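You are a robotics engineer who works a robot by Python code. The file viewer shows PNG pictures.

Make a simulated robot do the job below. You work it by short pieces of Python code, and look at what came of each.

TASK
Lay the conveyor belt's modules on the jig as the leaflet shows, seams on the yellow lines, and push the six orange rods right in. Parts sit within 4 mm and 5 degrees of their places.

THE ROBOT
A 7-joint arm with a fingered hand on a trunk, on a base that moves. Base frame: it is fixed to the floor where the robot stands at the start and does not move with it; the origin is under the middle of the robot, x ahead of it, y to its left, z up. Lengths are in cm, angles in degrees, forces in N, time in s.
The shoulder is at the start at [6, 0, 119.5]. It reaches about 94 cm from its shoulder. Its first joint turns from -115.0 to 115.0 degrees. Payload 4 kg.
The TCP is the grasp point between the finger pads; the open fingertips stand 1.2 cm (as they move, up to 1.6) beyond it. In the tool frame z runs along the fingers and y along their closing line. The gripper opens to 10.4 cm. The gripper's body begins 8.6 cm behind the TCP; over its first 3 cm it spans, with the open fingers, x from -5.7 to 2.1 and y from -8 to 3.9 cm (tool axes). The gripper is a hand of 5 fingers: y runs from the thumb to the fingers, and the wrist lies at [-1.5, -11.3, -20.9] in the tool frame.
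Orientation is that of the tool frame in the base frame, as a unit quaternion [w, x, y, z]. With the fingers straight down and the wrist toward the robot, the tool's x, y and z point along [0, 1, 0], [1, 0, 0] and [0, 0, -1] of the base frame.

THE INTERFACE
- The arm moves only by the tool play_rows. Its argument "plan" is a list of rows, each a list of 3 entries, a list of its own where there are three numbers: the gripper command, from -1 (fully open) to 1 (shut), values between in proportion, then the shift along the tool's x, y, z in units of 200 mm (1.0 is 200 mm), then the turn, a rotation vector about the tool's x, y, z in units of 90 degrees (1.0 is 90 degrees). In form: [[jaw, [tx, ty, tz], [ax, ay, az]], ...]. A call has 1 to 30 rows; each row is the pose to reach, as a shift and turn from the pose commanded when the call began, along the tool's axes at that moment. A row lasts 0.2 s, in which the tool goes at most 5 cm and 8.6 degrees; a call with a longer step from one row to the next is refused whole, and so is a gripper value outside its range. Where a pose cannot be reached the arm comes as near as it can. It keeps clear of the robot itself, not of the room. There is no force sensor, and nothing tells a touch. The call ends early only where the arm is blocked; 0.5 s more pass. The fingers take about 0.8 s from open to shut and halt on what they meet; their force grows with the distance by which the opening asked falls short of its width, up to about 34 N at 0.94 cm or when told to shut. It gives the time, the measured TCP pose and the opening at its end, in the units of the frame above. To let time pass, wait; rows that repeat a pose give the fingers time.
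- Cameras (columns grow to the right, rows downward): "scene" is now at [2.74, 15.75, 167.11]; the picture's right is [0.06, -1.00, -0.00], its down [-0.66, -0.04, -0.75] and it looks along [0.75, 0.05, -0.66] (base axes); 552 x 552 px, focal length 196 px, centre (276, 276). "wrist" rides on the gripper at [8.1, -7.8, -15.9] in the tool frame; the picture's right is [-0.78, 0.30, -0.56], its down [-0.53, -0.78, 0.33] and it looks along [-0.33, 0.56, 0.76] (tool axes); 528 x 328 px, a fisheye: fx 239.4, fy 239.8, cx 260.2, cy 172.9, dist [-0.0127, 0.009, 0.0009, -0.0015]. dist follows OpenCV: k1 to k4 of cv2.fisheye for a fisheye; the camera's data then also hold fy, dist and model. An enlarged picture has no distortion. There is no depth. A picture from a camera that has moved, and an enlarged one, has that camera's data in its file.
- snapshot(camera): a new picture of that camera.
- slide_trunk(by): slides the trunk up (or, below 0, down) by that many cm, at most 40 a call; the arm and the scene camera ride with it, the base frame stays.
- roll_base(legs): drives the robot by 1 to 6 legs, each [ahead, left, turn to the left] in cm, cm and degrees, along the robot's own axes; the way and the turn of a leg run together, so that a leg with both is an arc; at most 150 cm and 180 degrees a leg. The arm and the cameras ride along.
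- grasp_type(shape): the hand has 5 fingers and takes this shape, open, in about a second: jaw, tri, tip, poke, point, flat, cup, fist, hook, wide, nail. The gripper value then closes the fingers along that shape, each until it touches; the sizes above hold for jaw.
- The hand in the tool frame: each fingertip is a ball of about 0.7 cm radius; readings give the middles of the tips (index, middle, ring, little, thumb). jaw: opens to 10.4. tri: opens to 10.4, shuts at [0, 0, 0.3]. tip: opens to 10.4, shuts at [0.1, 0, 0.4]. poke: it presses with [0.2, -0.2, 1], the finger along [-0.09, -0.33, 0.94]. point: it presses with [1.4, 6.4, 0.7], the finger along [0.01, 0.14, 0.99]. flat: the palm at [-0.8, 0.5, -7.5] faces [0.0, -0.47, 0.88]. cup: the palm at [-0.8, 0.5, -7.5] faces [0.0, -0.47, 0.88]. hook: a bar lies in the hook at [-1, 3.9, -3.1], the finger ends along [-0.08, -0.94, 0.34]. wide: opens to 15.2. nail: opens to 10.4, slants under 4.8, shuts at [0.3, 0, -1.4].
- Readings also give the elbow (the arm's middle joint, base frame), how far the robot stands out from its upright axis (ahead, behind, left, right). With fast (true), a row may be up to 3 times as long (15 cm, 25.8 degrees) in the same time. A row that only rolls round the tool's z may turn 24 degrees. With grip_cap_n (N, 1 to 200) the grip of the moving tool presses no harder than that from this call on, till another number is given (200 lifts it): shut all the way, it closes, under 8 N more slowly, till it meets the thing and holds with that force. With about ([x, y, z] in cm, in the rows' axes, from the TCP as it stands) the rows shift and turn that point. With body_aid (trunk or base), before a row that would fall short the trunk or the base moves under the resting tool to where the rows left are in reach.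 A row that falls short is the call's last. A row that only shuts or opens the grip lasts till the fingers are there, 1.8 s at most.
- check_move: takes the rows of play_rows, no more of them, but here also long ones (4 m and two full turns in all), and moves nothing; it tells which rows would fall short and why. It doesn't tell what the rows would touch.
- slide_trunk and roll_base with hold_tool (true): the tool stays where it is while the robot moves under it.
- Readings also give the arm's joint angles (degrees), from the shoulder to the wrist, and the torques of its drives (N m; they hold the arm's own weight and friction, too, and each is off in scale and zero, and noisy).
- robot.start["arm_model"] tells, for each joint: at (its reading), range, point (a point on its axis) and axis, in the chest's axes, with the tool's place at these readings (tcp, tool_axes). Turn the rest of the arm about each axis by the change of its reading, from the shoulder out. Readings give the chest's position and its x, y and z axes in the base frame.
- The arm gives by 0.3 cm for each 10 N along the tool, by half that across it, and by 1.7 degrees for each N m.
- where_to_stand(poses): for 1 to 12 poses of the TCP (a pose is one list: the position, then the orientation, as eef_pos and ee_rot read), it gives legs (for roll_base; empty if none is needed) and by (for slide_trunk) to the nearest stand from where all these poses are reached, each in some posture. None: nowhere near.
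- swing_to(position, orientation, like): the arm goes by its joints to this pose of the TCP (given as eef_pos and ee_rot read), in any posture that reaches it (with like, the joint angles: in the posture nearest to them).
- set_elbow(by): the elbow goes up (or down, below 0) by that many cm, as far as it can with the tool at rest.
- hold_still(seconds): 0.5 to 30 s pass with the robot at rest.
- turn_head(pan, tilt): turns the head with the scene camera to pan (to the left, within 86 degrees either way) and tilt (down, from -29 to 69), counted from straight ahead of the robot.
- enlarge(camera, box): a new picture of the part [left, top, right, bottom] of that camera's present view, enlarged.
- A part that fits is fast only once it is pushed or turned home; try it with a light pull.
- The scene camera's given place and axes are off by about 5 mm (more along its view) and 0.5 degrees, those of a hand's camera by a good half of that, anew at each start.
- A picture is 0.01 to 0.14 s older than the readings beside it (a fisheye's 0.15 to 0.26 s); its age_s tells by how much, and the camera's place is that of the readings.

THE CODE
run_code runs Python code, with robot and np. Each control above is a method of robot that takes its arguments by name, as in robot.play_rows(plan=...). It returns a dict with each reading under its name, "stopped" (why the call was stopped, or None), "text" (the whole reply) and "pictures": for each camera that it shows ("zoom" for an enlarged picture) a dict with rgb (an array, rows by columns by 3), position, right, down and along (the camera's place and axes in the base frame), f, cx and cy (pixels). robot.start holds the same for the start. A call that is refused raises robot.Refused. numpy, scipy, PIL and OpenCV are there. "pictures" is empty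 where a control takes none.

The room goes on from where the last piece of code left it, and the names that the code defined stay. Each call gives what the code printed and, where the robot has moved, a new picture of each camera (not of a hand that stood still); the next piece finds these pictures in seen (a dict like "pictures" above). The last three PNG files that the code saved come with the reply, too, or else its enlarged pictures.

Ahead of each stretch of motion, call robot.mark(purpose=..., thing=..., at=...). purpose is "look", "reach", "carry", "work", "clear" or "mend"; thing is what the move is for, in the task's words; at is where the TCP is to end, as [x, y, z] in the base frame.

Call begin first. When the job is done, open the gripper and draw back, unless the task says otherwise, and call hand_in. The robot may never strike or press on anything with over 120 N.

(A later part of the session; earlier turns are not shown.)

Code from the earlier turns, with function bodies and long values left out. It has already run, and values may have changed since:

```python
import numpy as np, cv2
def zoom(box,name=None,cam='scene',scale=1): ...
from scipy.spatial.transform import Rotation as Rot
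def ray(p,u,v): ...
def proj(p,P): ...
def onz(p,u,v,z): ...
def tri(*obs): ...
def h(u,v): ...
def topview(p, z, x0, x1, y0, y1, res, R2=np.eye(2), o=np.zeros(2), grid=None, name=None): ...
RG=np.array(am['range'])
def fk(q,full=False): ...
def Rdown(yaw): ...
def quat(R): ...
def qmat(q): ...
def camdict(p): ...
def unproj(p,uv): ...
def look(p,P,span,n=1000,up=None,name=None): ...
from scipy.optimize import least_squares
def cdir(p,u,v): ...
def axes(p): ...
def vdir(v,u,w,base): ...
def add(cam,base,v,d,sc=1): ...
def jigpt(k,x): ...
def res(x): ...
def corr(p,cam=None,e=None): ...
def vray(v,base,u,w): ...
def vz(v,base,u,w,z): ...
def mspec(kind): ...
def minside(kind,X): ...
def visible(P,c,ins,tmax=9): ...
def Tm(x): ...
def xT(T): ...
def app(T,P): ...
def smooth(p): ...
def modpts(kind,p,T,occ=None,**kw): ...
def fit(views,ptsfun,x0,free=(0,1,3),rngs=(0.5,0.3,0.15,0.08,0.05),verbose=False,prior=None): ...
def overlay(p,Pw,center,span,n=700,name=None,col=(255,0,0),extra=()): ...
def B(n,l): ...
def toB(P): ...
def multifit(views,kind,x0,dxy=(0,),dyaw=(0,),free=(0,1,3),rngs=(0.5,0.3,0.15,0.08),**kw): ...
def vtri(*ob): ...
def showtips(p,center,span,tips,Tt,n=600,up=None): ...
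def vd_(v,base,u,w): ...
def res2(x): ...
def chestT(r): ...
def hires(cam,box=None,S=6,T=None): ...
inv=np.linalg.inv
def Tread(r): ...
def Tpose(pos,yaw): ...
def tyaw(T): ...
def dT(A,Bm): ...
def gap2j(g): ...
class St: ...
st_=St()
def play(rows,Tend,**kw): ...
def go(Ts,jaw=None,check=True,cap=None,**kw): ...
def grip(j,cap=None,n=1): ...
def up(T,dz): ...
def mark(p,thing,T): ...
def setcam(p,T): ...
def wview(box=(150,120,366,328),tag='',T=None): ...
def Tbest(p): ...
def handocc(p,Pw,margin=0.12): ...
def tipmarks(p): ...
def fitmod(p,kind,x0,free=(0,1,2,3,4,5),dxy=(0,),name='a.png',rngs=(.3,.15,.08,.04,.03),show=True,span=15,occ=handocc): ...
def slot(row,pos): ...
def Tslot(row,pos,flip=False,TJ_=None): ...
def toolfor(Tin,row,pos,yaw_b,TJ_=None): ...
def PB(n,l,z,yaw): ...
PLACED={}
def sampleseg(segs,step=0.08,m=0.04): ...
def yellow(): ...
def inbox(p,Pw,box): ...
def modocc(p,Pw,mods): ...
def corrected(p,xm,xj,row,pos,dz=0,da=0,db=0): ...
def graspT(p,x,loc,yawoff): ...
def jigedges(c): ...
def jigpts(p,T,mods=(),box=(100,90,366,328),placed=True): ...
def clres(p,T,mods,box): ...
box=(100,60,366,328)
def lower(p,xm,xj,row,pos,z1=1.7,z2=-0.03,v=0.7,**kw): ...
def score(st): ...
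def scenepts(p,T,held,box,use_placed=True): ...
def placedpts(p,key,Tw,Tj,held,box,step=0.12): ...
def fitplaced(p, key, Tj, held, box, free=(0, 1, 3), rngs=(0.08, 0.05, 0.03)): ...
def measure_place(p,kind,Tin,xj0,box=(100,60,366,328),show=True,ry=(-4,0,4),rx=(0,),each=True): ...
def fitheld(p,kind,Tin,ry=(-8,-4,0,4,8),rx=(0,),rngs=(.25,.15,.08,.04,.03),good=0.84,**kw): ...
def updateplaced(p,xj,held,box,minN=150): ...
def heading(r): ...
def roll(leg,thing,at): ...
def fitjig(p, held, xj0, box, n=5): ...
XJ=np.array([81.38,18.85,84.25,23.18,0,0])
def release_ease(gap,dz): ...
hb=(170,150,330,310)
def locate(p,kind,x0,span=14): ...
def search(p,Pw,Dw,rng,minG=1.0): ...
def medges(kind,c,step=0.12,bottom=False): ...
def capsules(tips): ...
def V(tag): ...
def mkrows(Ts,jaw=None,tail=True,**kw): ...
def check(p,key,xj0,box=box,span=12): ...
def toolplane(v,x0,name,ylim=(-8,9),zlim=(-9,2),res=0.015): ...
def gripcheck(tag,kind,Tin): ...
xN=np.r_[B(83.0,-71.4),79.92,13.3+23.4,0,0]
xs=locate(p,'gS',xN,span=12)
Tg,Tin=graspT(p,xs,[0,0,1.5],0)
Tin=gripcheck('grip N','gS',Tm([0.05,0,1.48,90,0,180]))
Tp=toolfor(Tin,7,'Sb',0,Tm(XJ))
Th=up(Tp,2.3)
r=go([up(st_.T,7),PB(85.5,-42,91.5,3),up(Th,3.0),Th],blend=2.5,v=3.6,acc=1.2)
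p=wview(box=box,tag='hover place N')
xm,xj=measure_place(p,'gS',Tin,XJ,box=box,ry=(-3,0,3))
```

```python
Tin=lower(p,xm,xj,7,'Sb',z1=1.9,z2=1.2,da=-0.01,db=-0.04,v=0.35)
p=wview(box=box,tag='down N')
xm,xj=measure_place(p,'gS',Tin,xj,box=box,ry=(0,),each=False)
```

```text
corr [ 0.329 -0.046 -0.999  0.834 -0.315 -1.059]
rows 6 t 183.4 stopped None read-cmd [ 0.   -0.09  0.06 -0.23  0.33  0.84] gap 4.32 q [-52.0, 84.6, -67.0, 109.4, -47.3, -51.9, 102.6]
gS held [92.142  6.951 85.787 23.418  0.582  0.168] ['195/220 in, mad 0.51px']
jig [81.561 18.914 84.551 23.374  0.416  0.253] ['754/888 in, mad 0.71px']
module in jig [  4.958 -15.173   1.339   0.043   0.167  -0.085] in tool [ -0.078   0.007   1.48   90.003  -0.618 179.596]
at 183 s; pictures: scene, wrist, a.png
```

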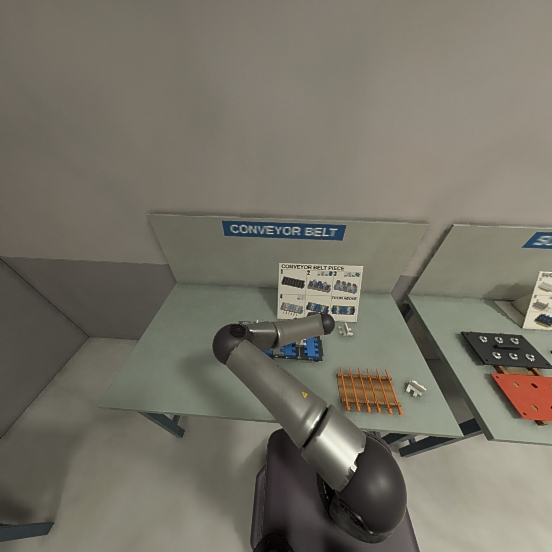

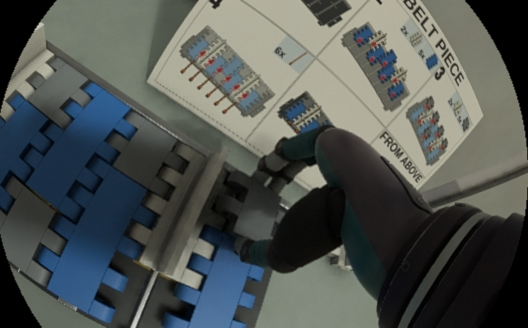

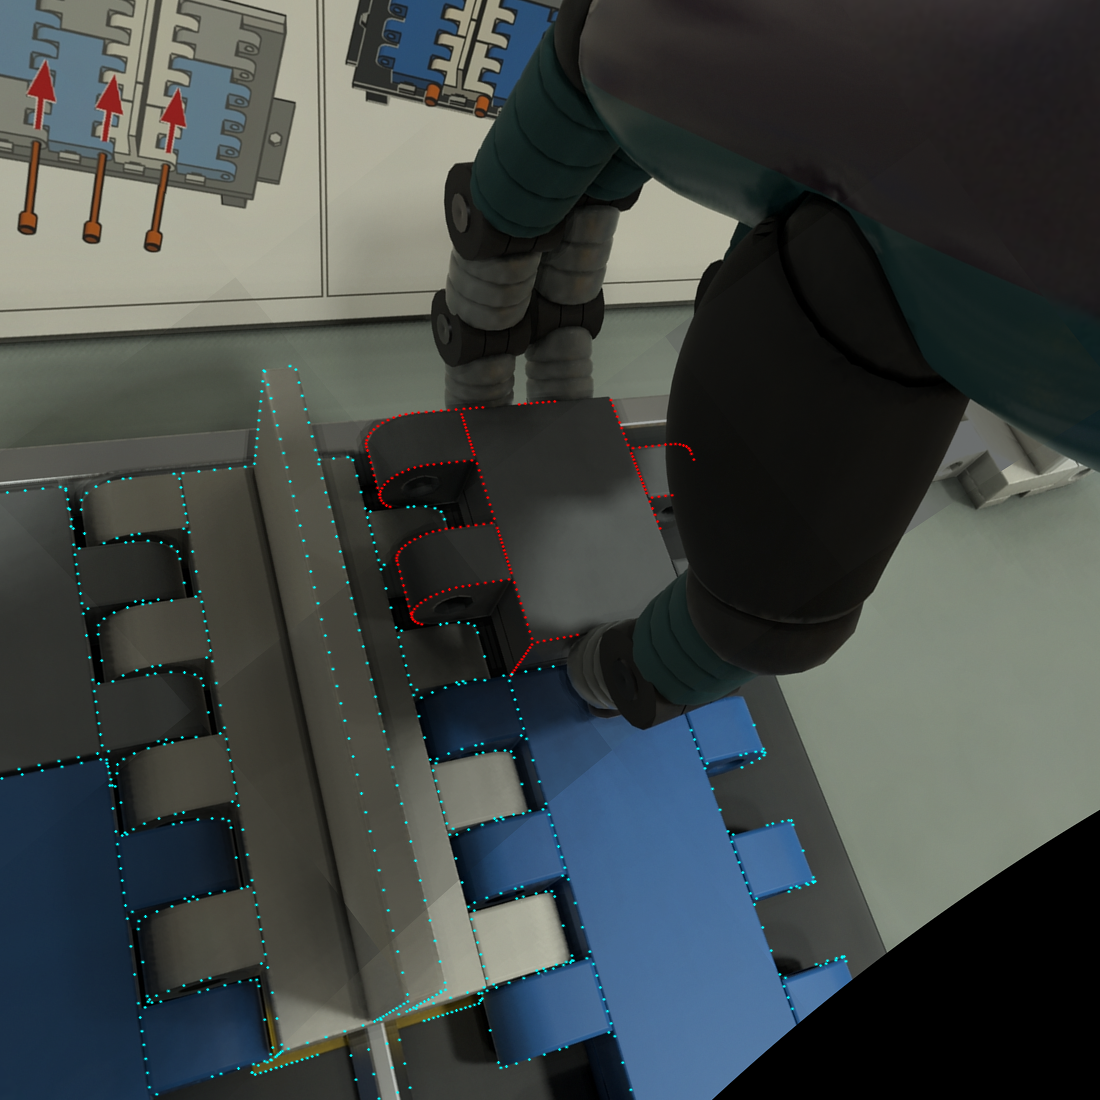

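```python
T2=corrected(p,xm,xj,7,'Sb',dz=1.32,da=-0.02,db=-0.03);print(dT(st_.T,T2))
go(T2,v=0.3,vend=0.3)
mark('clear','short grey module',up(st_.T,4))
r=grip(gap2j(5.6))
p=wview(box=box,tag='rel N')
PLACED[(7,'Sb')]=('gS',Tm([4.97,-15.04,0,0]))
x_,xj=check(p,(7,'Sb'),xj)
```

```text
[-0.038  0.136 -0.018  0.142 -0.121 -0.044]
rows 2 t 184.2 stopped None read-cmd [-0.04 -0.06  0.04 -0.14  0.16  0.31] gap 4.29 q [-52.5, 85.1, -67.2, 109.3, -46.8, -51.5, 103.3]
rows 1 t 185.6 stopped None read-cmd [ 0.01 -0.02 -0.01 -0.14  0.16  0.31] gap 5.72 q [-52.5, 85.1, -67.2, 109.3, -46.7, -51.5, 103.3]
tips [[0.94, 3.44, 0.43], [-0.74, 3.52, 0.43], [-2.46, -0.6, -5.65], [-3.72, -0.91, -6.22], [-0.02, -3.78, 0.28]]
jig [81.476 18.935 84.562 23.295  0.515  0.311] ['624/876 in, mad 0.77px']
 z 0 [-0.04 -0.02  0.    0.42] ['181/192 in, mad 0.41px']
 z 0.1 [-0.09  0.01  0.1   0.3 ] ['150/190 in, mad 0.85px']
 z 0.2 [-0.16  0.05  0.2   0.14] ['132/190 in, mad 0.72px']
 z 0.4 [-0.17  0.13  0.4   0.29] ['120/199 in, mad 0.38px']
at 186 s; pictures: scene, wrist, a.png
```

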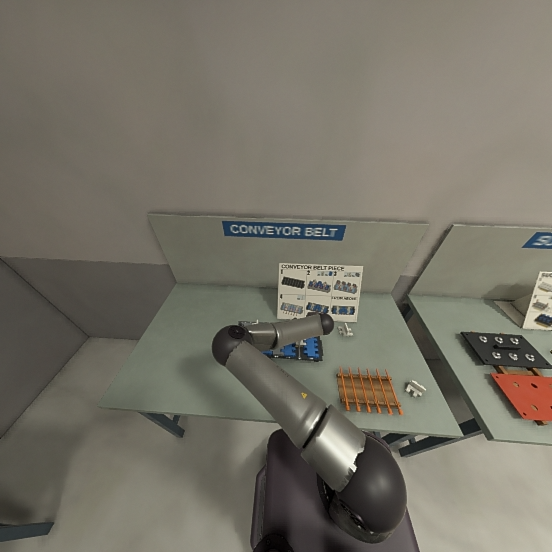

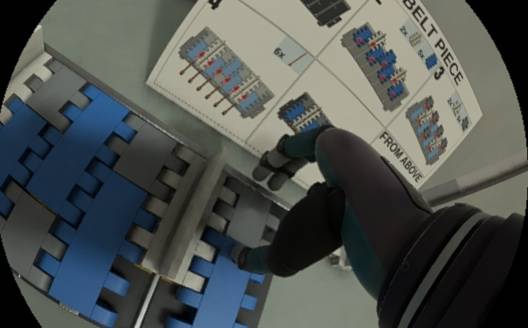

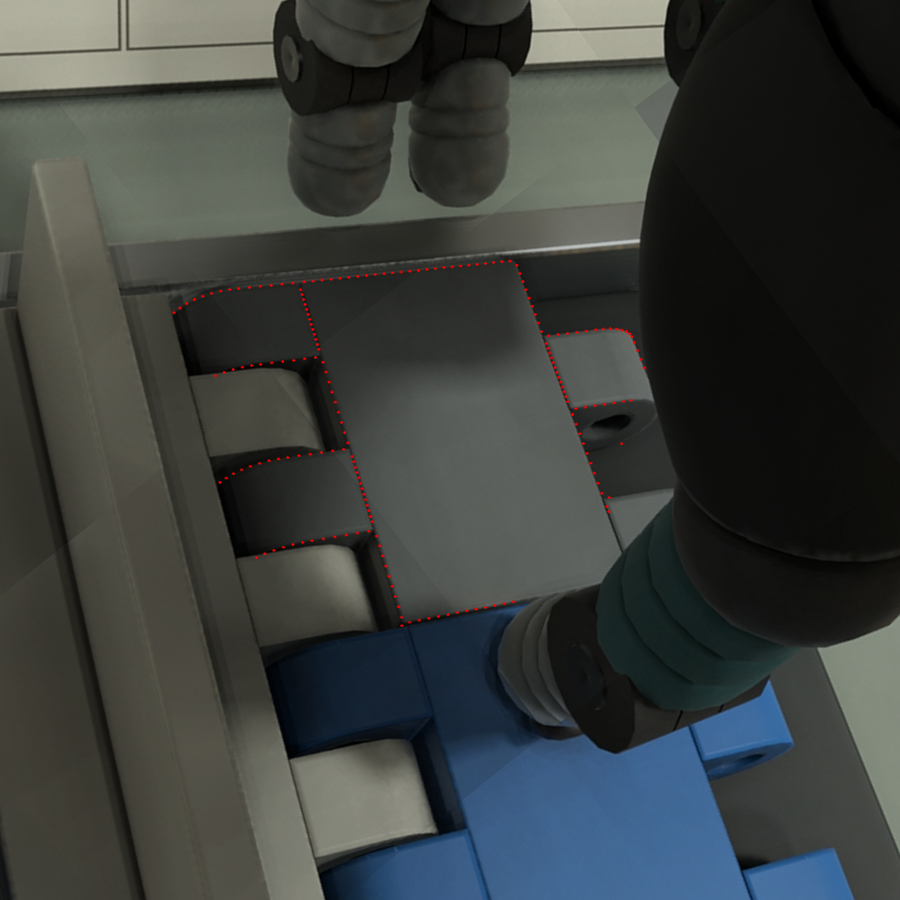

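```python
xH=np.r_[B(91.76,-48.8),79.92,4.8+23.4,0,0]
Tg=Tpose(app(Tm(xH),[0,0,3.6]),xH[3]-90);Th=up(Tg,3.0)
mark('reach','short white module',Tg)
go([up(st_.T,5),PB(88,-42,92.5,-55),up(Th,3),Th],jaw=gap2j(3.4),blend=2.5,jspan=(0.3,0.7))
print(st_.r['elbow'])
p=wview(box=hb,tag='hover H')
xs=locate(p,'wS',xH,span=13)
```

```text
would fall short: row 9, 10, 11, 12, 13, 14, 15, 16, 17, 18 (row 9: joint 7 at its end (1 is at the shoulder); short by 0.6 cm and 3.0 degrees; another posture of the arm reaches the last pose; with body_aid the robot looks for a place from which the rows are in reach)
fingertips at the last pose, as now bent (base frame): [[106.1, -10.9, 86.0], [104.6, -11.7, 86.0], [101.1, -8.9, 92.0], [99.9, -9.3, 92.6], [101.8, -4.9, 86.1]]
Traceback (most recent call last):
  File "code92", line 5, in <module>
    go([up(st_.T,5),PB(88,-42,92.5,-55),up(Th,3),Th],jaw=gap2j(3.4),blend=2.5,jspan=(0.3,0.7))
    ~~^^^^^^^^^^^^^^^^^^^^^^^^^^^^^^^^^^^^^^^^^^^^^^^^^^^^^^^^^^^^^^^^^^^^^^^^^^^^^^^^^^^^^^^^
  File "code22", line 53, in go
    if 'every row is in reach' not in c['text']: print(c['text']);raise RuntimeError('reach')
                                                                  ^^^^^^^^^^^^^^^^^^^^^^^^^^^
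RuntimeError: reach
at 186 s; pictures: scene, wrist
```

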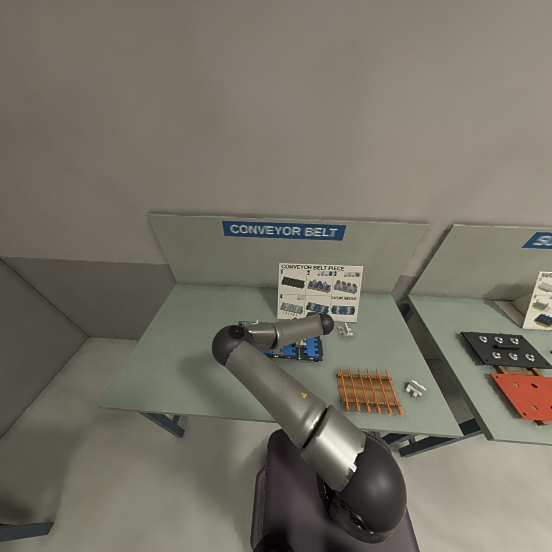

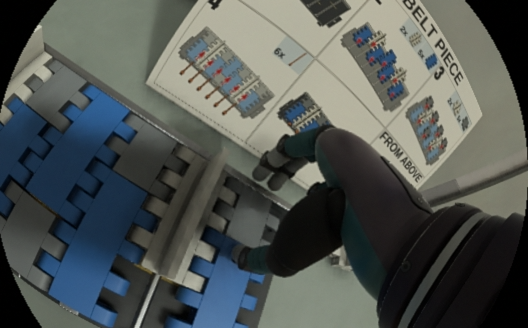

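```python
CH=chestT(st_.r)
def ik(T,q0,q3=None,wreg=1e-3):
    Tc=inv(CH)@T;q0=np.array(q0,float)
    def f(q):
        F=fk(q);e=np.r_[F[:3,3]-Tc[:3,3],np.degrees(Rot.from_matrix(F[:3,:3]@Tc[:3,:3].T).as_rotvec())*.5,wreg*(q-q0)]
        return e if q3 is None else np.r_[e,(q[2]-q3)*.5]
    s=least_squares(f,np.clip(q0,RG[:,0]+1,RG[:,1]-1),bounds=(RG[:,0],RG[:,1]))
    return s.x,np.linalg.norm(s.fun[:6]),app(CH,fk(s.x,True)[1][3])
qn=np.array(st_.r['joint angles'])
print('now');q=qn
for q3 in(-67,-50,-35,-20,-5,10):
    q,e,el=ik(up(st_.T,5),q,q3);print(q3,q.round(0),round(e,2),toB(el).round(0))
qa=[-45,66,-40,91,0.6,44,111]
for nm,T in[('H',Th),('row6',PB(77.2,-25.1,88,-90)),('row2',PB(77.2,-5.1,88,-90)),('I',PB(66.6,-71.4,83.5,-40)),('rod1',PB(59,-42.4,83.5,-90)),('rod6',PB(59,-61.3,83.5,-90)),('ins6',PB(59,-27.6,85.6,-90)),('ins6 end',PB(72,-27.6,85.6,-90)),('ins1',PB(59,-2.6,85.6,-90))]:
    print(nm)
    for q3 in(-40,-20,0):
        q,e,el=ik(T,qa,q3);print('  ',q.round(0),round(e,2),toB(el).round(0))
```

```text
now
-67 [-51.  73. -67. 111. -56. -47. 102.] 0.0 [ 57.  -6. 129.]
-50 [-41.  58. -50. 111. -56. -32.  86.] 0.0 [ 59. -13. 137.]
-35 [-30.  50. -35. 111. -50. -22.  70.] 0.0 [ 60. -19. 142.]
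-20 [-18.  45. -20. 111. -36. -15.  48.] 0.0 [ 60. -25. 144.]
-5 [ -5.  43.  -5. 111.  -7. -12.  12.] 0.0 [ 60. -30. 144.]
10 [  7.  43.  10. 111.  25. -13. -27.] 0.0 [ 61. -35. 144.]
H
   [-19.  71. -40.  79.   1.  35.  89.] 0.0 [ 68. -22. 130.]
   [ -7.  65. -20.  79. -31.  38. 109.] 0.0 [ 68. -29. 134.]
   [  6.  63.  -0.  79. -55.  46. 122.] 0.0 [ 68. -36. 135.]
row6
   [-56.  62. -40. 101.   4.  44. 115.] 0.0 [ 54.  -7. 135.]
   [-41.  55. -20. 101. -23.  46. 136.] 0.0 [ 58. -14. 139.]
   [-25.  52.  -0. 101. -42.  53. 150.] 0.0 [ 62. -21. 140.]
row2
   [-68.  71. -40.  74.  12.  70. 126.] 0.0 [ 49.  -2. 130.]
   [-57.  65. -20.  74.  -8.  69. 139.] 0.0 [ 54.  -6. 134.]
   [-45.  63.  -0.  74. -26.  73. 150.] 0.0 [ 59. -11. 135.]
I
   [ 25.  68. -40. 108. -45. -44.  59.] 0.0 [ 66. -46. 132.]
   [ 41.  59. -20. 108. -42. -32.  39.] 0.0 [ 59. -52. 137.]
   [ 59.  57.  -0. 108. -29. -23.  12.] 0.0 [ 52. -57. 138.]
rod1
   [-51.  72. -40. 137. 119.   7.  -1.] 0.01 [ 58.  -7. 130.]
   [-28.  56. -21. 133. -67.  18. 172.] 3.01 [ 62. -19. 138.]
   [ -3.  50.  -1. 132. -79.  35. 172.] 4.34 [ 64. -31. 141.]
rod6
   [ -1.  68. -40. 128.  -2. -20.  79.] 0.0 [ 69. -32. 132.]
   [  19.   54.  -19.  123. -111.   20.  172.] 3.68 [ 63. -42. 140.]
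   [  40.   53.    1.  126. -122.   35.  172.] 1.79 [ 58. -50. 140.]
ins6
   [-78.  62. -40. 131.  24.  27. 113.] 0.0 [ 43.  -2. 135.]
   [-58.  52. -20. 131. -24.  27. 157.] 0.0 [ 51.  -9. 140.]
   [-37.  49.  -1. 129. -46.  38. 172.] 1.45 [ 57. -17. 142.]
ins6 end
   [-59.  63. -40. 111.   8.  35. 115.] 0.0 [ 52.  -6. 135.]
   [-43.  55. -20. 111. -26.  37. 143.] 0.0 [ 58. -13. 139.]
   [-26.  53.  -0. 111. -49.  46. 160.] 0.0 [ 62. -20. 140.]
ins1
   [-92.  68. -40.  93.  23.  65. 136.] 0.0 [ 35.  -0. 132.]
   [-78.  60. -20.  93.   2.  62. 152.] 0.0 [ 43.  -3. 136.]
   [-63.  58.  -0.  93. -18.  63. 166.] 0.0 [ 50.  -6. 137.]
at 186 s; pictures: none, as the robot has not moved
```

```python
def chk(Ts,**kw):
    rows=mkrows(Ts,**kw)
    c=robot.check_move(plan=rows[:30]);print(len(rows),c['text'].split('\n')[0][:260])
chk([up(st_.T,5),PB(90,-47,92.5,0),up(Th,3),Th],blend=2.5)
chk([up(st_.T,5),PB(86,-32,93,-60),up(Th,3),Th],blend=2.5)
chk([up(st_.T,8),PB(88,-42,98,-40),up(Th,3),Th],blend=2.5)
Th2=up(Tpose(app(Tm(xH),[0,0,3.6]),xH[3]+90),3)
chk([up(st_.T,5),PB(88,-42,92.5,55),up(Th2,3),Th2],blend=2.5)
```

```text
22 every row is in reach
19 every row is in reach
19 every row is in reach
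19 every row is in reach
at 186 s; pictures: scene, wrist
```

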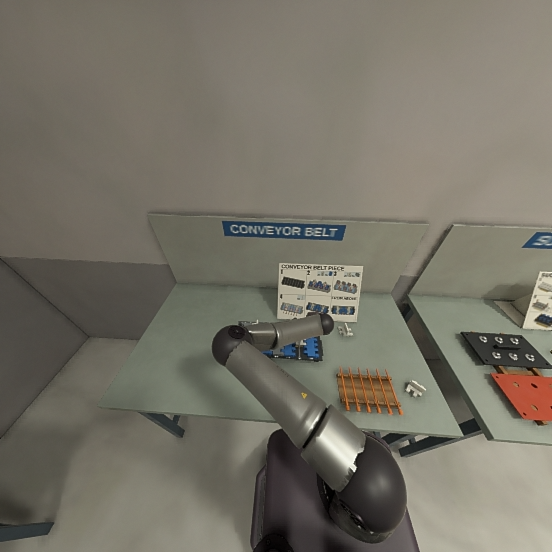

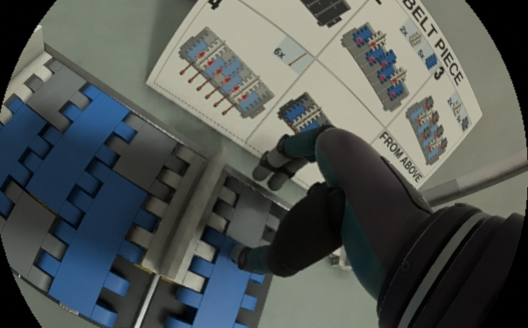

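```python
mark('reach','short white module',Tg)
go([up(st_.T,5),PB(90,-46,92.5,-8),up(Th,3),Th],jaw=gap2j(3.4),blend=2.5,jspan=(0.3,0.7))
print(st_.r['elbow'])
p=wview(box=hb,tag='hover H')
xs=locate(p,'wS',xH,span=13)
```

```text
would fall short: row 13, 14, 15, 16, 17, 18, 19, 20, 21 (row 13: joint 7 at its end (1 is at the shoulder); short by 0.4 cm and 7.0 degrees; another posture of the arm reaches the last pose; with body_aid the robot looks for a place from which the rows are in reach)
fingertips at the last pose, as now bent (base frame): [[106.1, -10.9, 86.0], [104.6, -11.7, 86.0], [101.1, -8.9, 92.0], [99.9, -9.3, 92.6], [101.8, -4.9, 86.1]]
Traceback (most recent call last):
  File "code95", line 3, in <module>
    go([up(st_.T,5),PB(90,-46,92.5,-8),up(Th,3),Th],jaw=gap2j(3.4),blend=2.5,jspan=(0.3,0.7))
    ~~^^^^^^^^^^^^^^^^^^^^^^^^^^^^^^^^^^^^^^^^^^^^^^^^^^^^^^^^^^^^^^^^^^^^^^^^^^^^^^^^^^^^^^^
  File "code22", line 53, in go
    if 'every row is in reach' not in c['text']: print(c['text']);raise RuntimeError('reach')
                                                                  ^^^^^^^^^^^^^^^^^^^^^^^^^^^
RuntimeError: reach
at 186 s; pictures: scene, wrist
```

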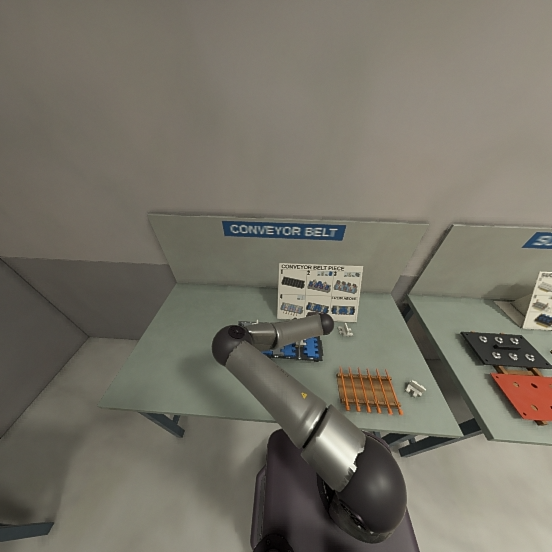

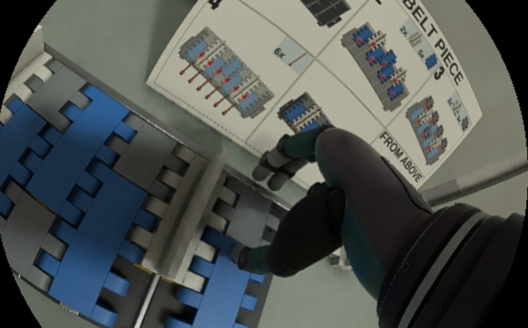

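```python
mark('clear','short grey module',up(st_.T,6))
go(up(st_.T,6),jaw=gap2j(4.5),jspan=(0.4,1),tail=False)
mark('reach','short white module',Tg)
print(st_.r['elbow'])
r=robot.set_elbow(by=13);st_.r=r;print(r['text']);print(dT(st_.T,Tread(r)))
chk([PB(89,-44,92.5,-55),up(Th,3),Th],blend=2.5)
chk([PB(90,-46,92.5,-20),up(Th,3),Th],blend=2.5)
```

```text
rows 4 t 187.1 stopped None read-cmd [ 0.04  0.01 -0.06 -0.18 -0.09  0.31] gap 4.35 q [-54.2, 78.2, -72.9, 111.8, -56.4, -52.9, 107.1]
[53.65, 18.0, 125.98]
t: 188.5
eef_pos: [91.91, 7.18, 93.23]
ee_rot: [-0.001, 0.553, 0.833, 0.007]
finger_gap: 4.37
shape: tri
fingertips: [[0.98, 2.85, 0.43], [-0.81, 2.99, 0.45], [-2.49, -0.72, -5.53], [-3.73, -0.84, -6.13], [-0.01, -3.06, 0.36]]
joint angles: [-41.5, 55.8, -50.6, 111.8, -58.9, -31.3, 87.3]
joint torques: [1.11, -16.75, -5.27, -3.09, 0.3, 0.02, 0.01]
elbow: [58.86, 10.73, 138.41]
trunk travel left (down, up): [-76.7, 22.3]
robot x, y, heading: [41.33, -17.67, 23.9]
stands out: [63.1, 27.6, 27.6, 27.6]
chest position: [41.34, -17.81, 118.83]
chest axes: [[0.9148, 0.404, -0.0015], [-0.404, 0.9148, -0.0013], [0.0009, 0.0018, 1.0]]
head pan, tilt: [3.6, 41.5]
[-0.162 -0.009  0.013 -0.177 -0.091  0.306]
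17 every row is in reach
18 every row is in reach
at 188 s; pictures: scene, wrist
```

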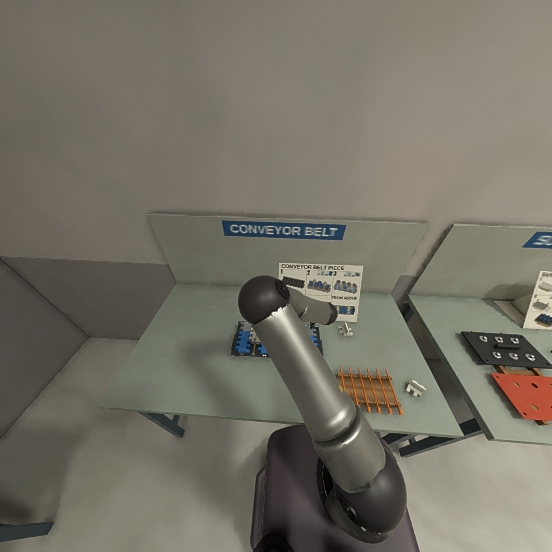

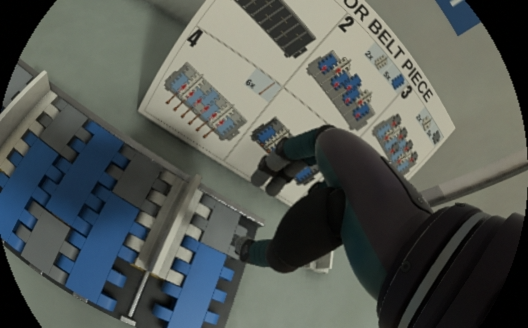

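```python
go([PB(89.5,-45,92.5,-45),up(Th,3),Th],jaw=gap2j(3.4),blend=2.5)
print(st_.r['elbow'])
p=wview(box=hb,tag='hover H')
xs=locate(p,'wS',xH,span=13)
```

```text
rows 17 t 192.2 stopped None read-cmd [ 0.05 -0.08  0.02  0.08  0.14  0.51] gap 3.46 q [0.3, 62.7, -8.3, 79.5, -46.5, 42.0, 117.9]
[75.19, -3.25, 134.72]
wS [103.637  -8.547  80.036  28.122   0.      0.   ] ['316/388 in, mad 0.54px'] in tool [ -0.052   0.17    6.494   0.59    0.084 179.861]
at 192 s; pictures: scene, wrist, a.png
```

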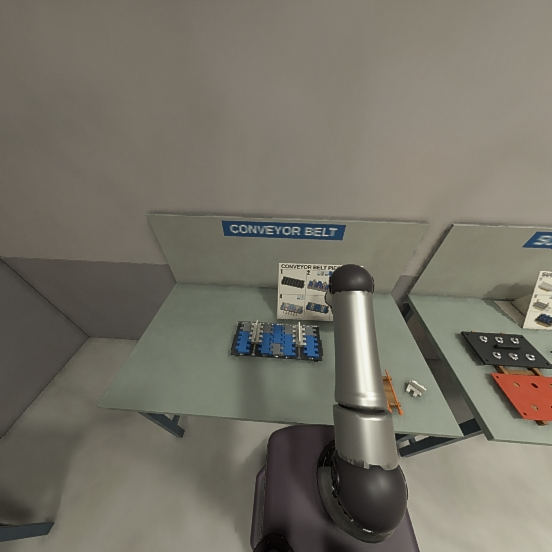

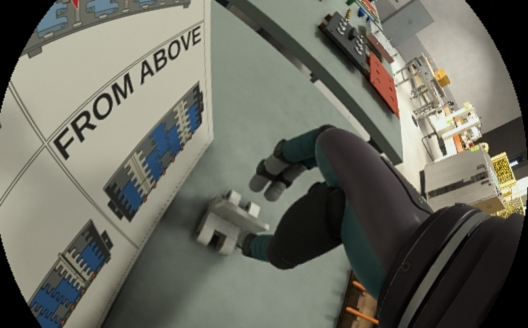

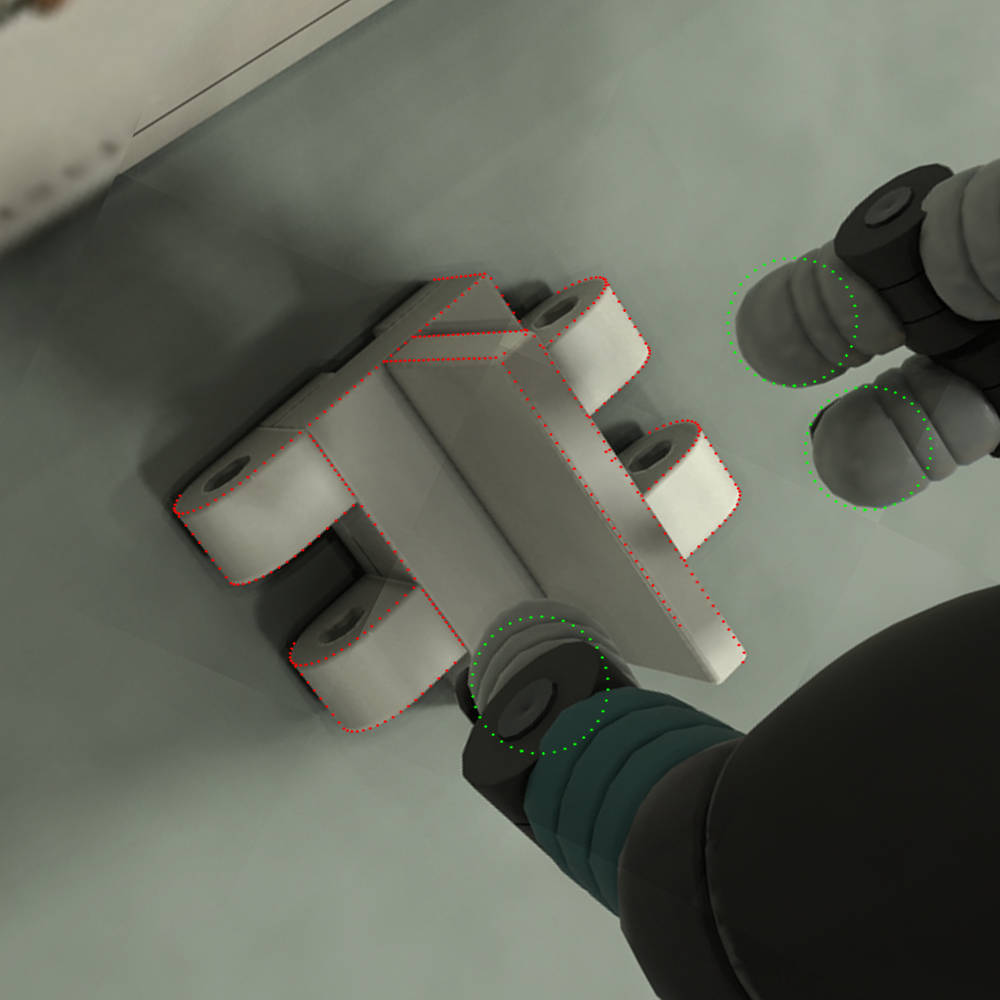

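```python
Tg,Tin=graspT(p,xs,[0,0,3.6],-90);print(dT(st_.T,Tg))
go(Tg,v=1.8,jaw=gap2j(2.2),jspan=(0,1),tail=False)
r=grip(1,cap=14)
Tin=Tm([0,-0.06,3.57,1.0,0,-178.8])
Tp=toolfor(Tin,2,'Sf',-90,Tm(XJ));Th=up(Tp,2.4)
mark('carry','short white module',Tp)
r=go([up(st_.T,6),PB(80,-38,94.5,-88),PB(76,-12,94.5,-90),up(Th,2.5),Th],blend=3,v=3.8,acc=1.4)
print(r['elbow'])
p=wview(box=box,tag='hover place H')
xm,xj=measure_place(p,'wS',Tin,XJ,box=box,ry=(-2,2),rx=(-3,0,3));print(p['tips'])
```

```text
[ 0.02  -0.165 -2.894  0.     0.    -0.334]
rows 3 t 193.3 stopped None read-cmd [-0.06 -0.03 -0.15  0.08  0.14  0.26] gap 2.49 q [-0.1, 66.8, -9.2, 77.6, -46.4, 40.5, 119.7]
rows 1 t 195.4 stopped None read-cmd [-0.07 -0.04 -0.16  0.08  0.14  0.26] gap 0.24 q [-0.1, 66.8, -9.2, 77.6, -46.4, 40.5, 119.7]
tips [[0.87, 0.82, 0.32], [-0.86, 0.86, 0.44], [-2.48, -0.7, -6.09], [-3.59, -0.73, -6.7], [0.02, -0.79, 0.28]]
rows 20 t 199.7 stopped None read-cmd [-0.29 -0.25  0.03  0.01  0.12  0.3 ] gap 0.25 q [-42.2, 60.3, 4.9, 75.1, -30.9, 76.5, 151.1]
[58.81, 11.81, 136.11]
wS held [72.787 25.952 86.901 23.902 -0.827  1.485] ['275/314 in, mad 0.60px']
jig [81.521 18.887 84.376 23.236 -0.251  0.176] ['1499/1612 in, mad 0.53px']
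module in jig [-5.227  9.945  2.517  0.668 -0.574  1.312] in tool [   0.085   -0.021    3.505    0.601    0.947 -177.369]
   (4, 'Lb') [-0.02 -0.05  0.    0.14] ['466/474 in, mad 0.37px']
   (5, 'Lf') [-0.1  -0.06  0.    0.05] ['458/488 in, mad 0.38px']
   (3, 'Lf') [-0.05  0.03  0.    0.15] ['322/337 in, mad 0.51px']
   (1, 'Lf') [-0.04  0.04  0.    0.07] ['527/554 in, mad 0.60px']
   (2, 'Lb') [-0.01  0.03  0.    0.15] ['535/584 in, mad 0.48px']
   (1, 'Sb') [ 0.01 -0.03  0.   -0.21] ['186/205 in, mad 0.59px']
   (3, 'Sb') [-0.02  0.    0.   -0.3 ] ['254/267 in, mad 0.42px']
   (5, 'Sb') [-0.1   0.01  0.    0.5 ] ['232/243 in, mad 0.43px']
   (4, 'Sf') [-0.15 -0.06  0.    0.11] ['187/197 in, mad 0.26px']
[[ 0.87  0.82  0.32]
 [-0.86  0.86  0.44]
 [-2.49 -0.48 -6.54]
 [-3.61 -0.51 -7.16]
 [ 0.02 -0.79  0.28]]
at 200 s; pictures: scene, wrist, a.png
```

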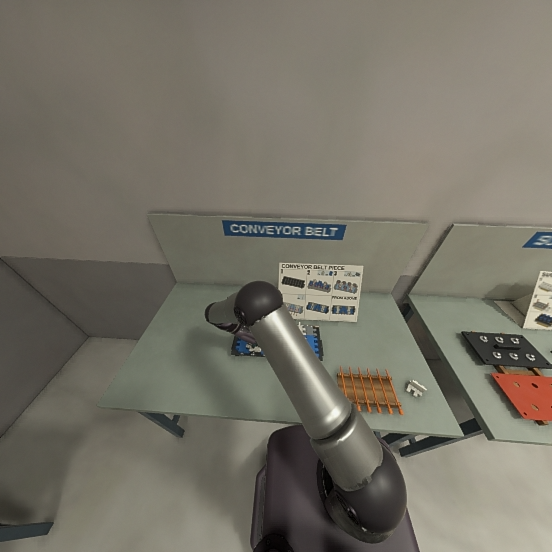

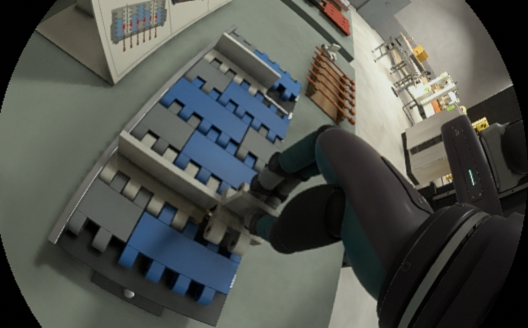

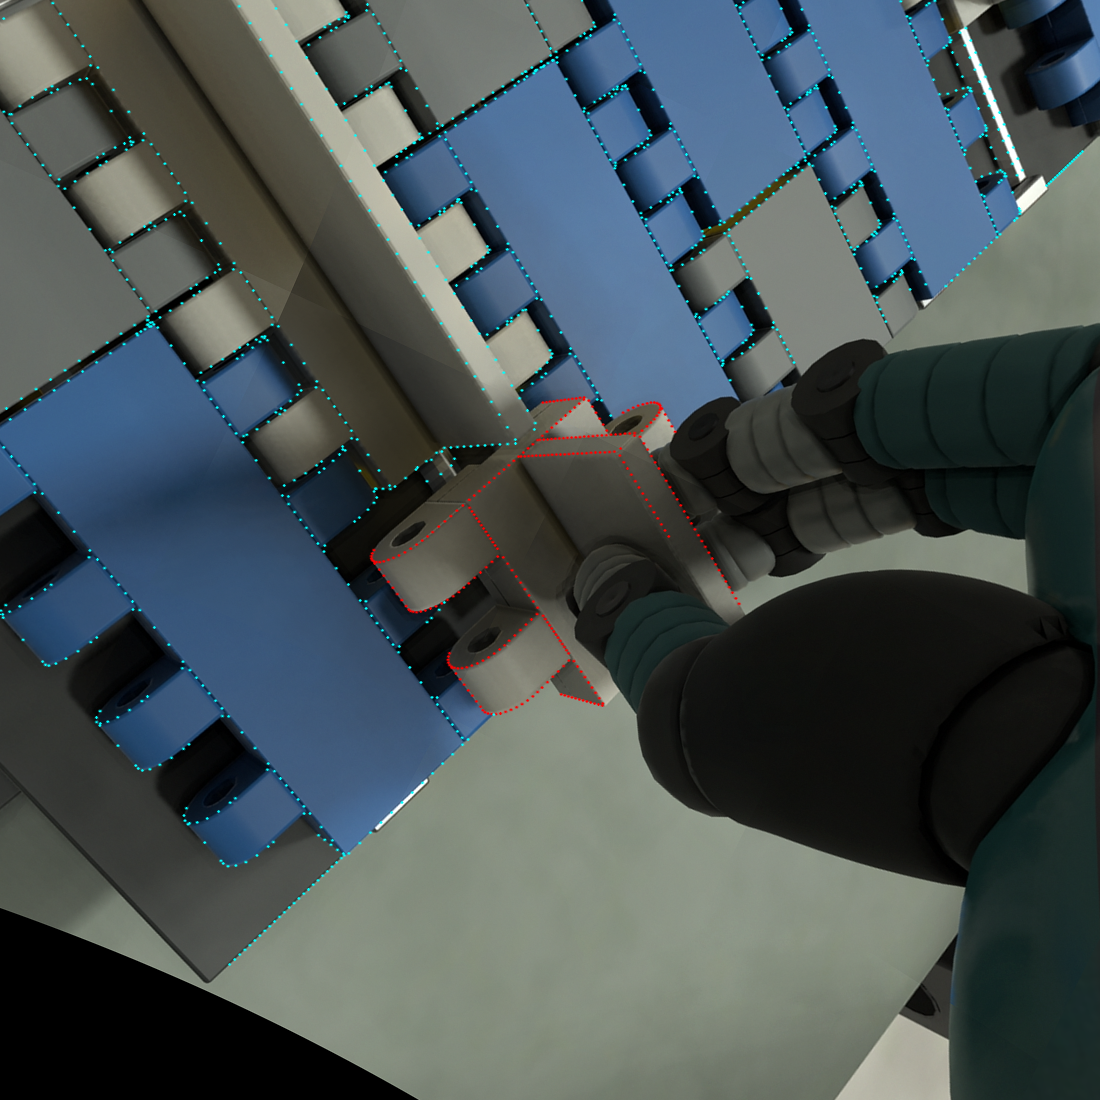

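```python
updateplaced(p,xj,[('wS',Tm(xm))],box)
Tin=lower(p,xm,xj,2,'Sf',z1=1.95,z2=-0.06,da=-0.05,db=0.02,v=0.5)
p=wview(box=box,tag='down H')
xm,xj=measure_place(p,'wS',Tin,xj,box=box,ry=(-2,0,2),each=False)
```

```text
corr [ 0.148  0.238 -2.577 -1.429  0.012 -0.682]
rows 8 t 201.5 stopped None read-cmd [-0.11 -0.13  0.12  0.13  0.18  0.17] gap 0.24 q [-42.7, 64.5, 4.2, 71.7, -30.6, 76.9, 151.3]
wS held [72.981 26.144 84.392 22.795  0.265  0.049] ['210/313 in, mad 0.44px']
jig [81.525 18.875 84.422 22.957 -0.152  0.112] ['1416/1519 in, mad 0.52px']
module in jig [-5.032 10.025 -0.036 -0.162  0.417 -0.064] in tool [   0.037   -0.012    3.482    0.885    0.418 -177.631]
at 201 s; pictures: scene, wrist, a.png
```

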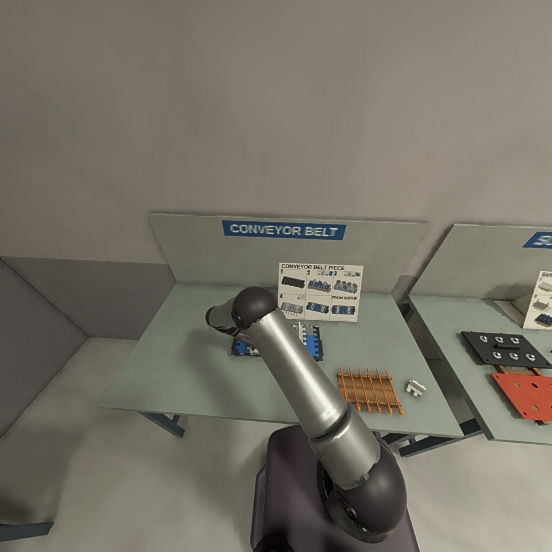

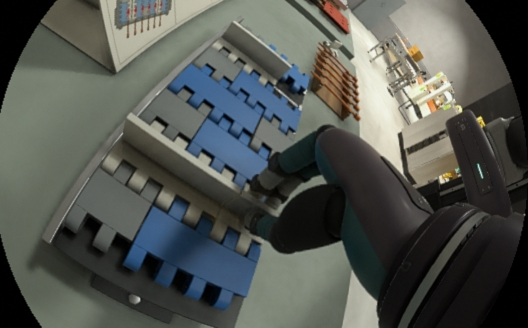

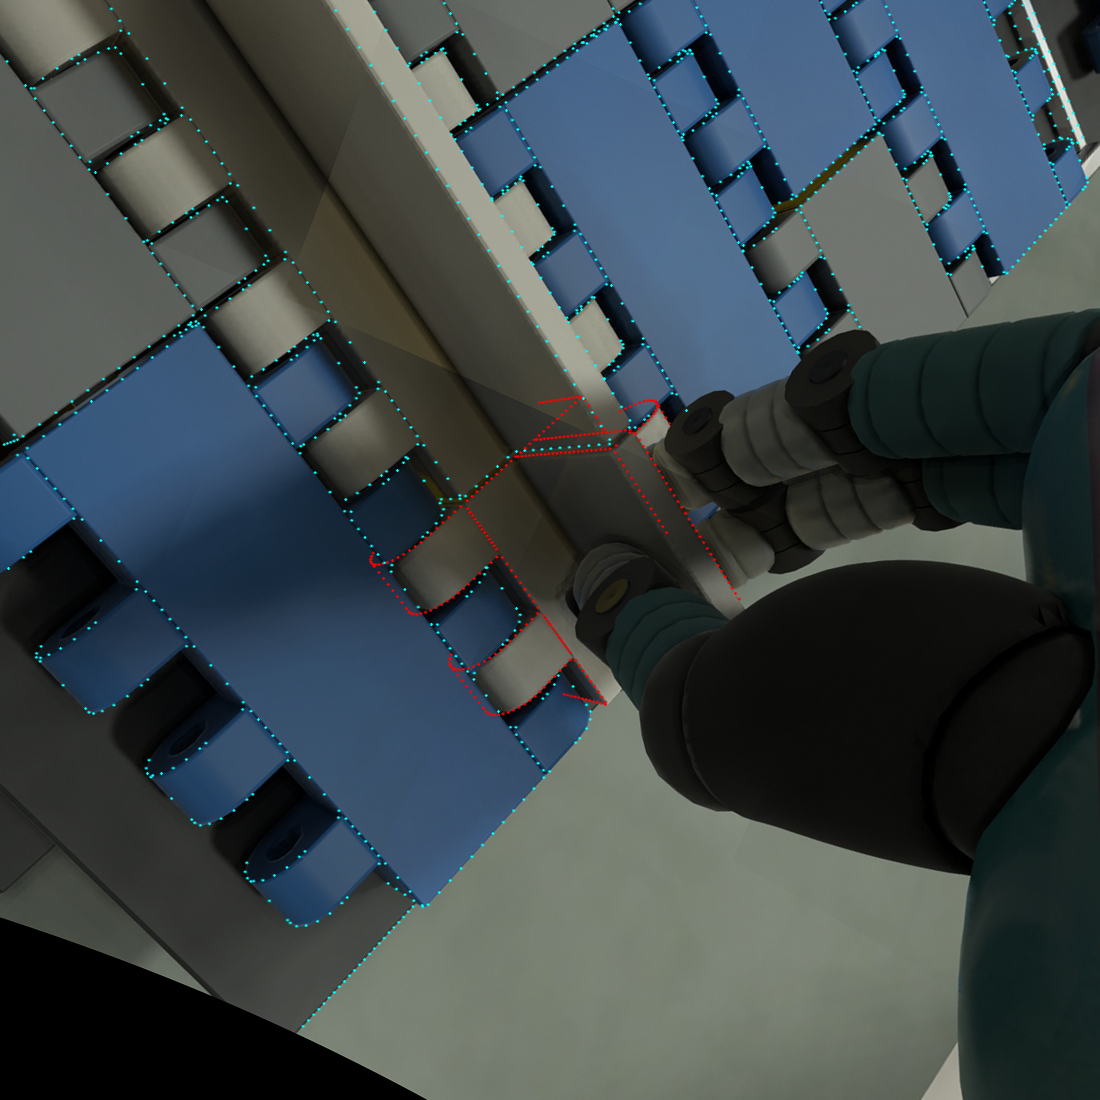

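```python
PLACED[(2,'Sf')]=('wS',Tm([-5.03,10.02,0,-0.1]))
mark('clear','short white module',up(st_.T,4))
grip(gap2j(2.2))
xI=np.r_[B(66.55,-71.4),79.95,49.9+23.4,0,0]
Tg=Tpose(app(Tm(xI),[0,0,3.6]),xI[3]-90);Th=up(Tg,3.0)
mark('reach','short white module',Tg)
route=[up(st_.T,5),PB(74,-22,93.5,-80),PB(68,-62,92,-45),up(Th,2.5),Th]
go(route,jaw=gap2j(3.4),blend=3,jspan=(0.2,0.6))
print(st_.r['elbow'])
p=wview(box=hb,tag='hover I')
xs=locate(p,'wS',xI,span=13)
```

```text
rows 1 t 203.1 stopped None read-cmd [-0.16 -0.26 -0.05  0.04  0.05  0.4 ] gap 2.25 q [-42.7, 64.7, 4.2, 71.6, -30.6, 76.9, 151.3]
tips [[0.91, 1.82, 0.43], [-0.91, 1.92, 0.35], [-2.51, -0.66, -5.57], [-3.66, -0.81, -6.35], [-0.03, -1.89, 0.23]]
rows 23 t 209.0 stopped None read-cmd [ 0.13 -0.13 -0.13  0.25  0.04  0.28] gap 3.33 q [84.0, 56.8, 30.3, 110.3, -160.5, 16.9, 126.3]
[61.33, -41.35, 138.12]
wS [ 89.361 -39.198  79.961  73.179   0.      0.   ] ['336/416 in, mad 0.45px'] in tool [ -0.097  -0.108   6.524   0.401  -0.228 179.884]
at 209 s; pictures: scene, wrist, a.png
```

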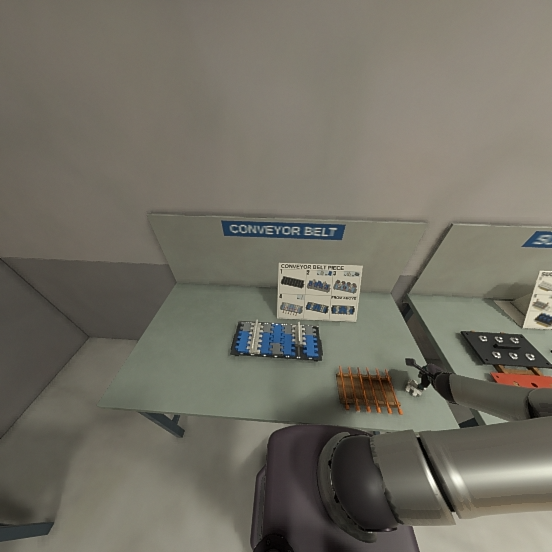

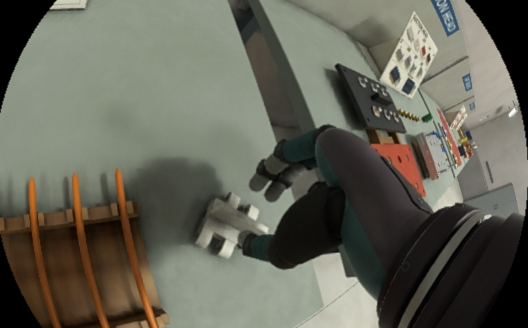

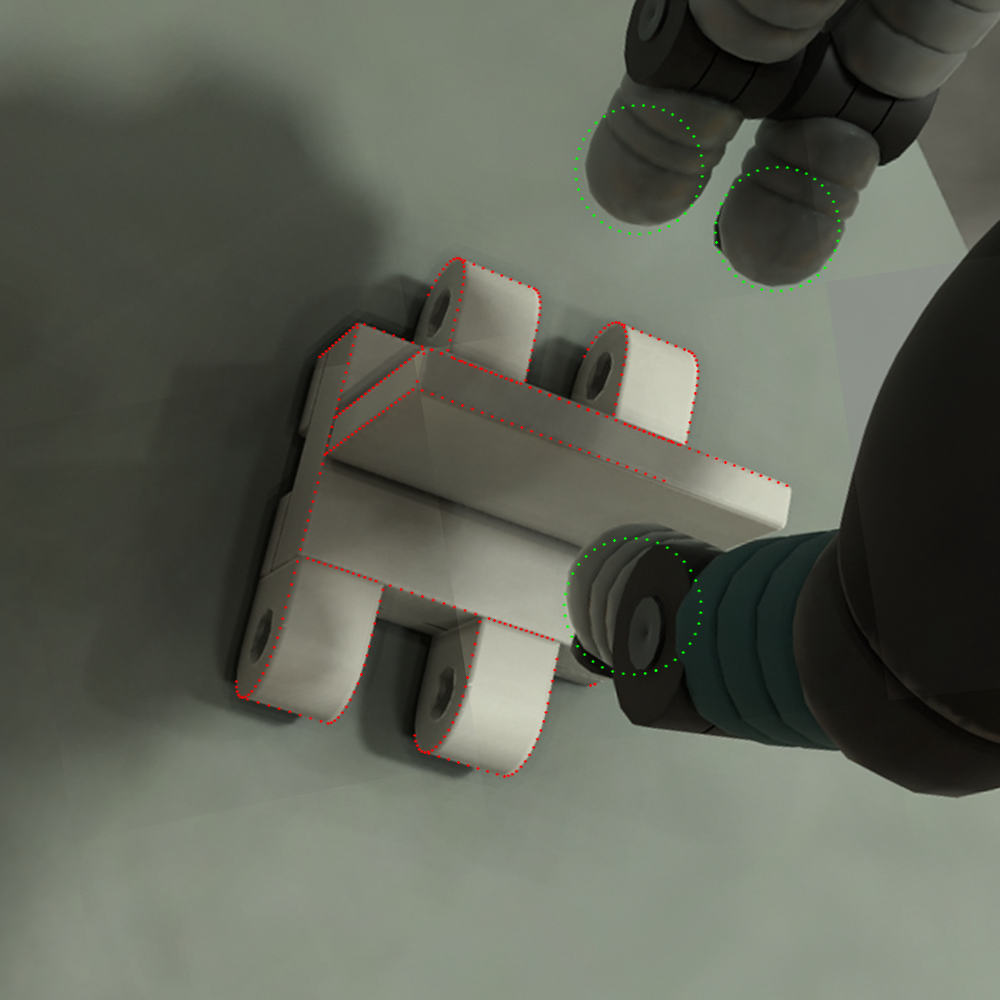

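```python
S5=hires('scene',[225,315,412,420]);S5c=corr(S5)
WR=wview(box=(0,150,180,328),tag='rack from I')
look(S5c,np.r_[B(65,-52),83],28,1100,name='b.png')
look(WR,np.r_[B(66,-58),83],20,1100,name='c.png')
Tg,Tin=graspT(p,xs,[0,0,3.6],-90);print(dT(st_.T,Tg))
go(Tg,v=1.8,jaw=gap2j(2.2),jspan=(0,1),tail=False)
r=grip(1,cap=14)
Tin=Tm([0.05,-0.04,3.53,0.8,0.5,-178])
Tp=toolfor(Tin,6,'Sf',-90,Tm(XJ)@Tm([-0.35,0,0,0]));Th=up(Tp,2.4)
mark('carry','short white module',Tp)
r=go([up(st_.T,7),PB(71,-52,93.5,-62),PB(74,-29,93.5,-88),up(Th,1.5),Th],blend=2.5,v=3.8,acc=1.4)
print(r['elbow'])
p=wview(box=box,tag='hover place I')
xm,xj=measure_place(p,'wS',Tin,XJ,box=box,ry=(-2,2),rx=(-3,0,3));print(p['tips'])
```

```text
[-0.136 -0.034 -2.924  0.     0.    -0.261]
rows 3 t 210.2 stopped None read-cmd [ 0.2   0.08 -0.01  0.18  0.14  0.54] gap 2.48 q [86.8, 63.3, 33.2, 108.7, -158.9, 20.5, 119.7]
rows 1 t 212.1 stopped None read-cmd [ 0.2   0.09 -0.01  0.25  0.04  0.54] gap 0.17 q [86.8, 63.3, 33.2, 108.8, -159.0, 20.5, 119.8]
tips [[0.93, 0.76, 0.43], [-0.81, 0.64, 0.36], [-2.49, -0.67, -6.1], [-3.65, -0.78, -6.62], [-0.08, -0.95, 0.28]]
rows 20 t 216.4 stopped None read-cmd [ 0.01 -0.01  0.39  0.13 -0.07  0.52] gap 0.13 q [10.5, 63.8, 50.4, 102.4, -76.5, 86.9, 166.7]
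[76.96, -8.51, 134.25]
wS held [80.522  7.731 87.936 20.961  5.597 -6.385] ['137/310 in, mad 0.67px']
jig [81.587 18.845 84.299 23.213 -0.132  0.018] ['954/1135 in, mad 0.68px']
module in jig [-5.351 -9.793  3.653 -2.254  5.729 -6.409] in tool [  0.22   -0.123   2.604   3.341  -5.299 175.549]
   (4, 'Lb') [-0.03 -0.05  0.    0.13] ['269/283 in, mad 0.52px']
   (7, 'Lf') [-0.   -0.06  0.   -0.18] ['374/387 in, mad 0.45px']
   (5, 'Lf') [-0.09 -0.06  0.   -0.01] ['466/534 in, mad 0.57px']
   (3, 'Lf') [-0.05  0.03  0.    0.24] ['80/86 in, mad 0.41px']
   (6, 'Lb') [-0.02 -0.06  0.    0.17] ['536/599 in, mad 0.51px']
   (5, 'Sb') [-0.12  0.01  0.    0.64] ['173/186 in, mad 0.37px']
   (4, 'Sf') [-0.14 -0.06  0.    0.06] ['176/179 in, mad 0.56px']
   (7, 'Sb') [-0.03 -0.02  0.    0.39] ['242/269 in, mad 0.42px']
[[ 0.93  0.76  0.43]
 [-0.83  0.78  0.31]
 [-2.49 -0.41 -6.54]
 [-3.69 -0.63 -7.01]
 [ 0.12 -0.74  0.29]]
at 216 s; pictures: scene, wrist, b.png, c.png, a.png
```

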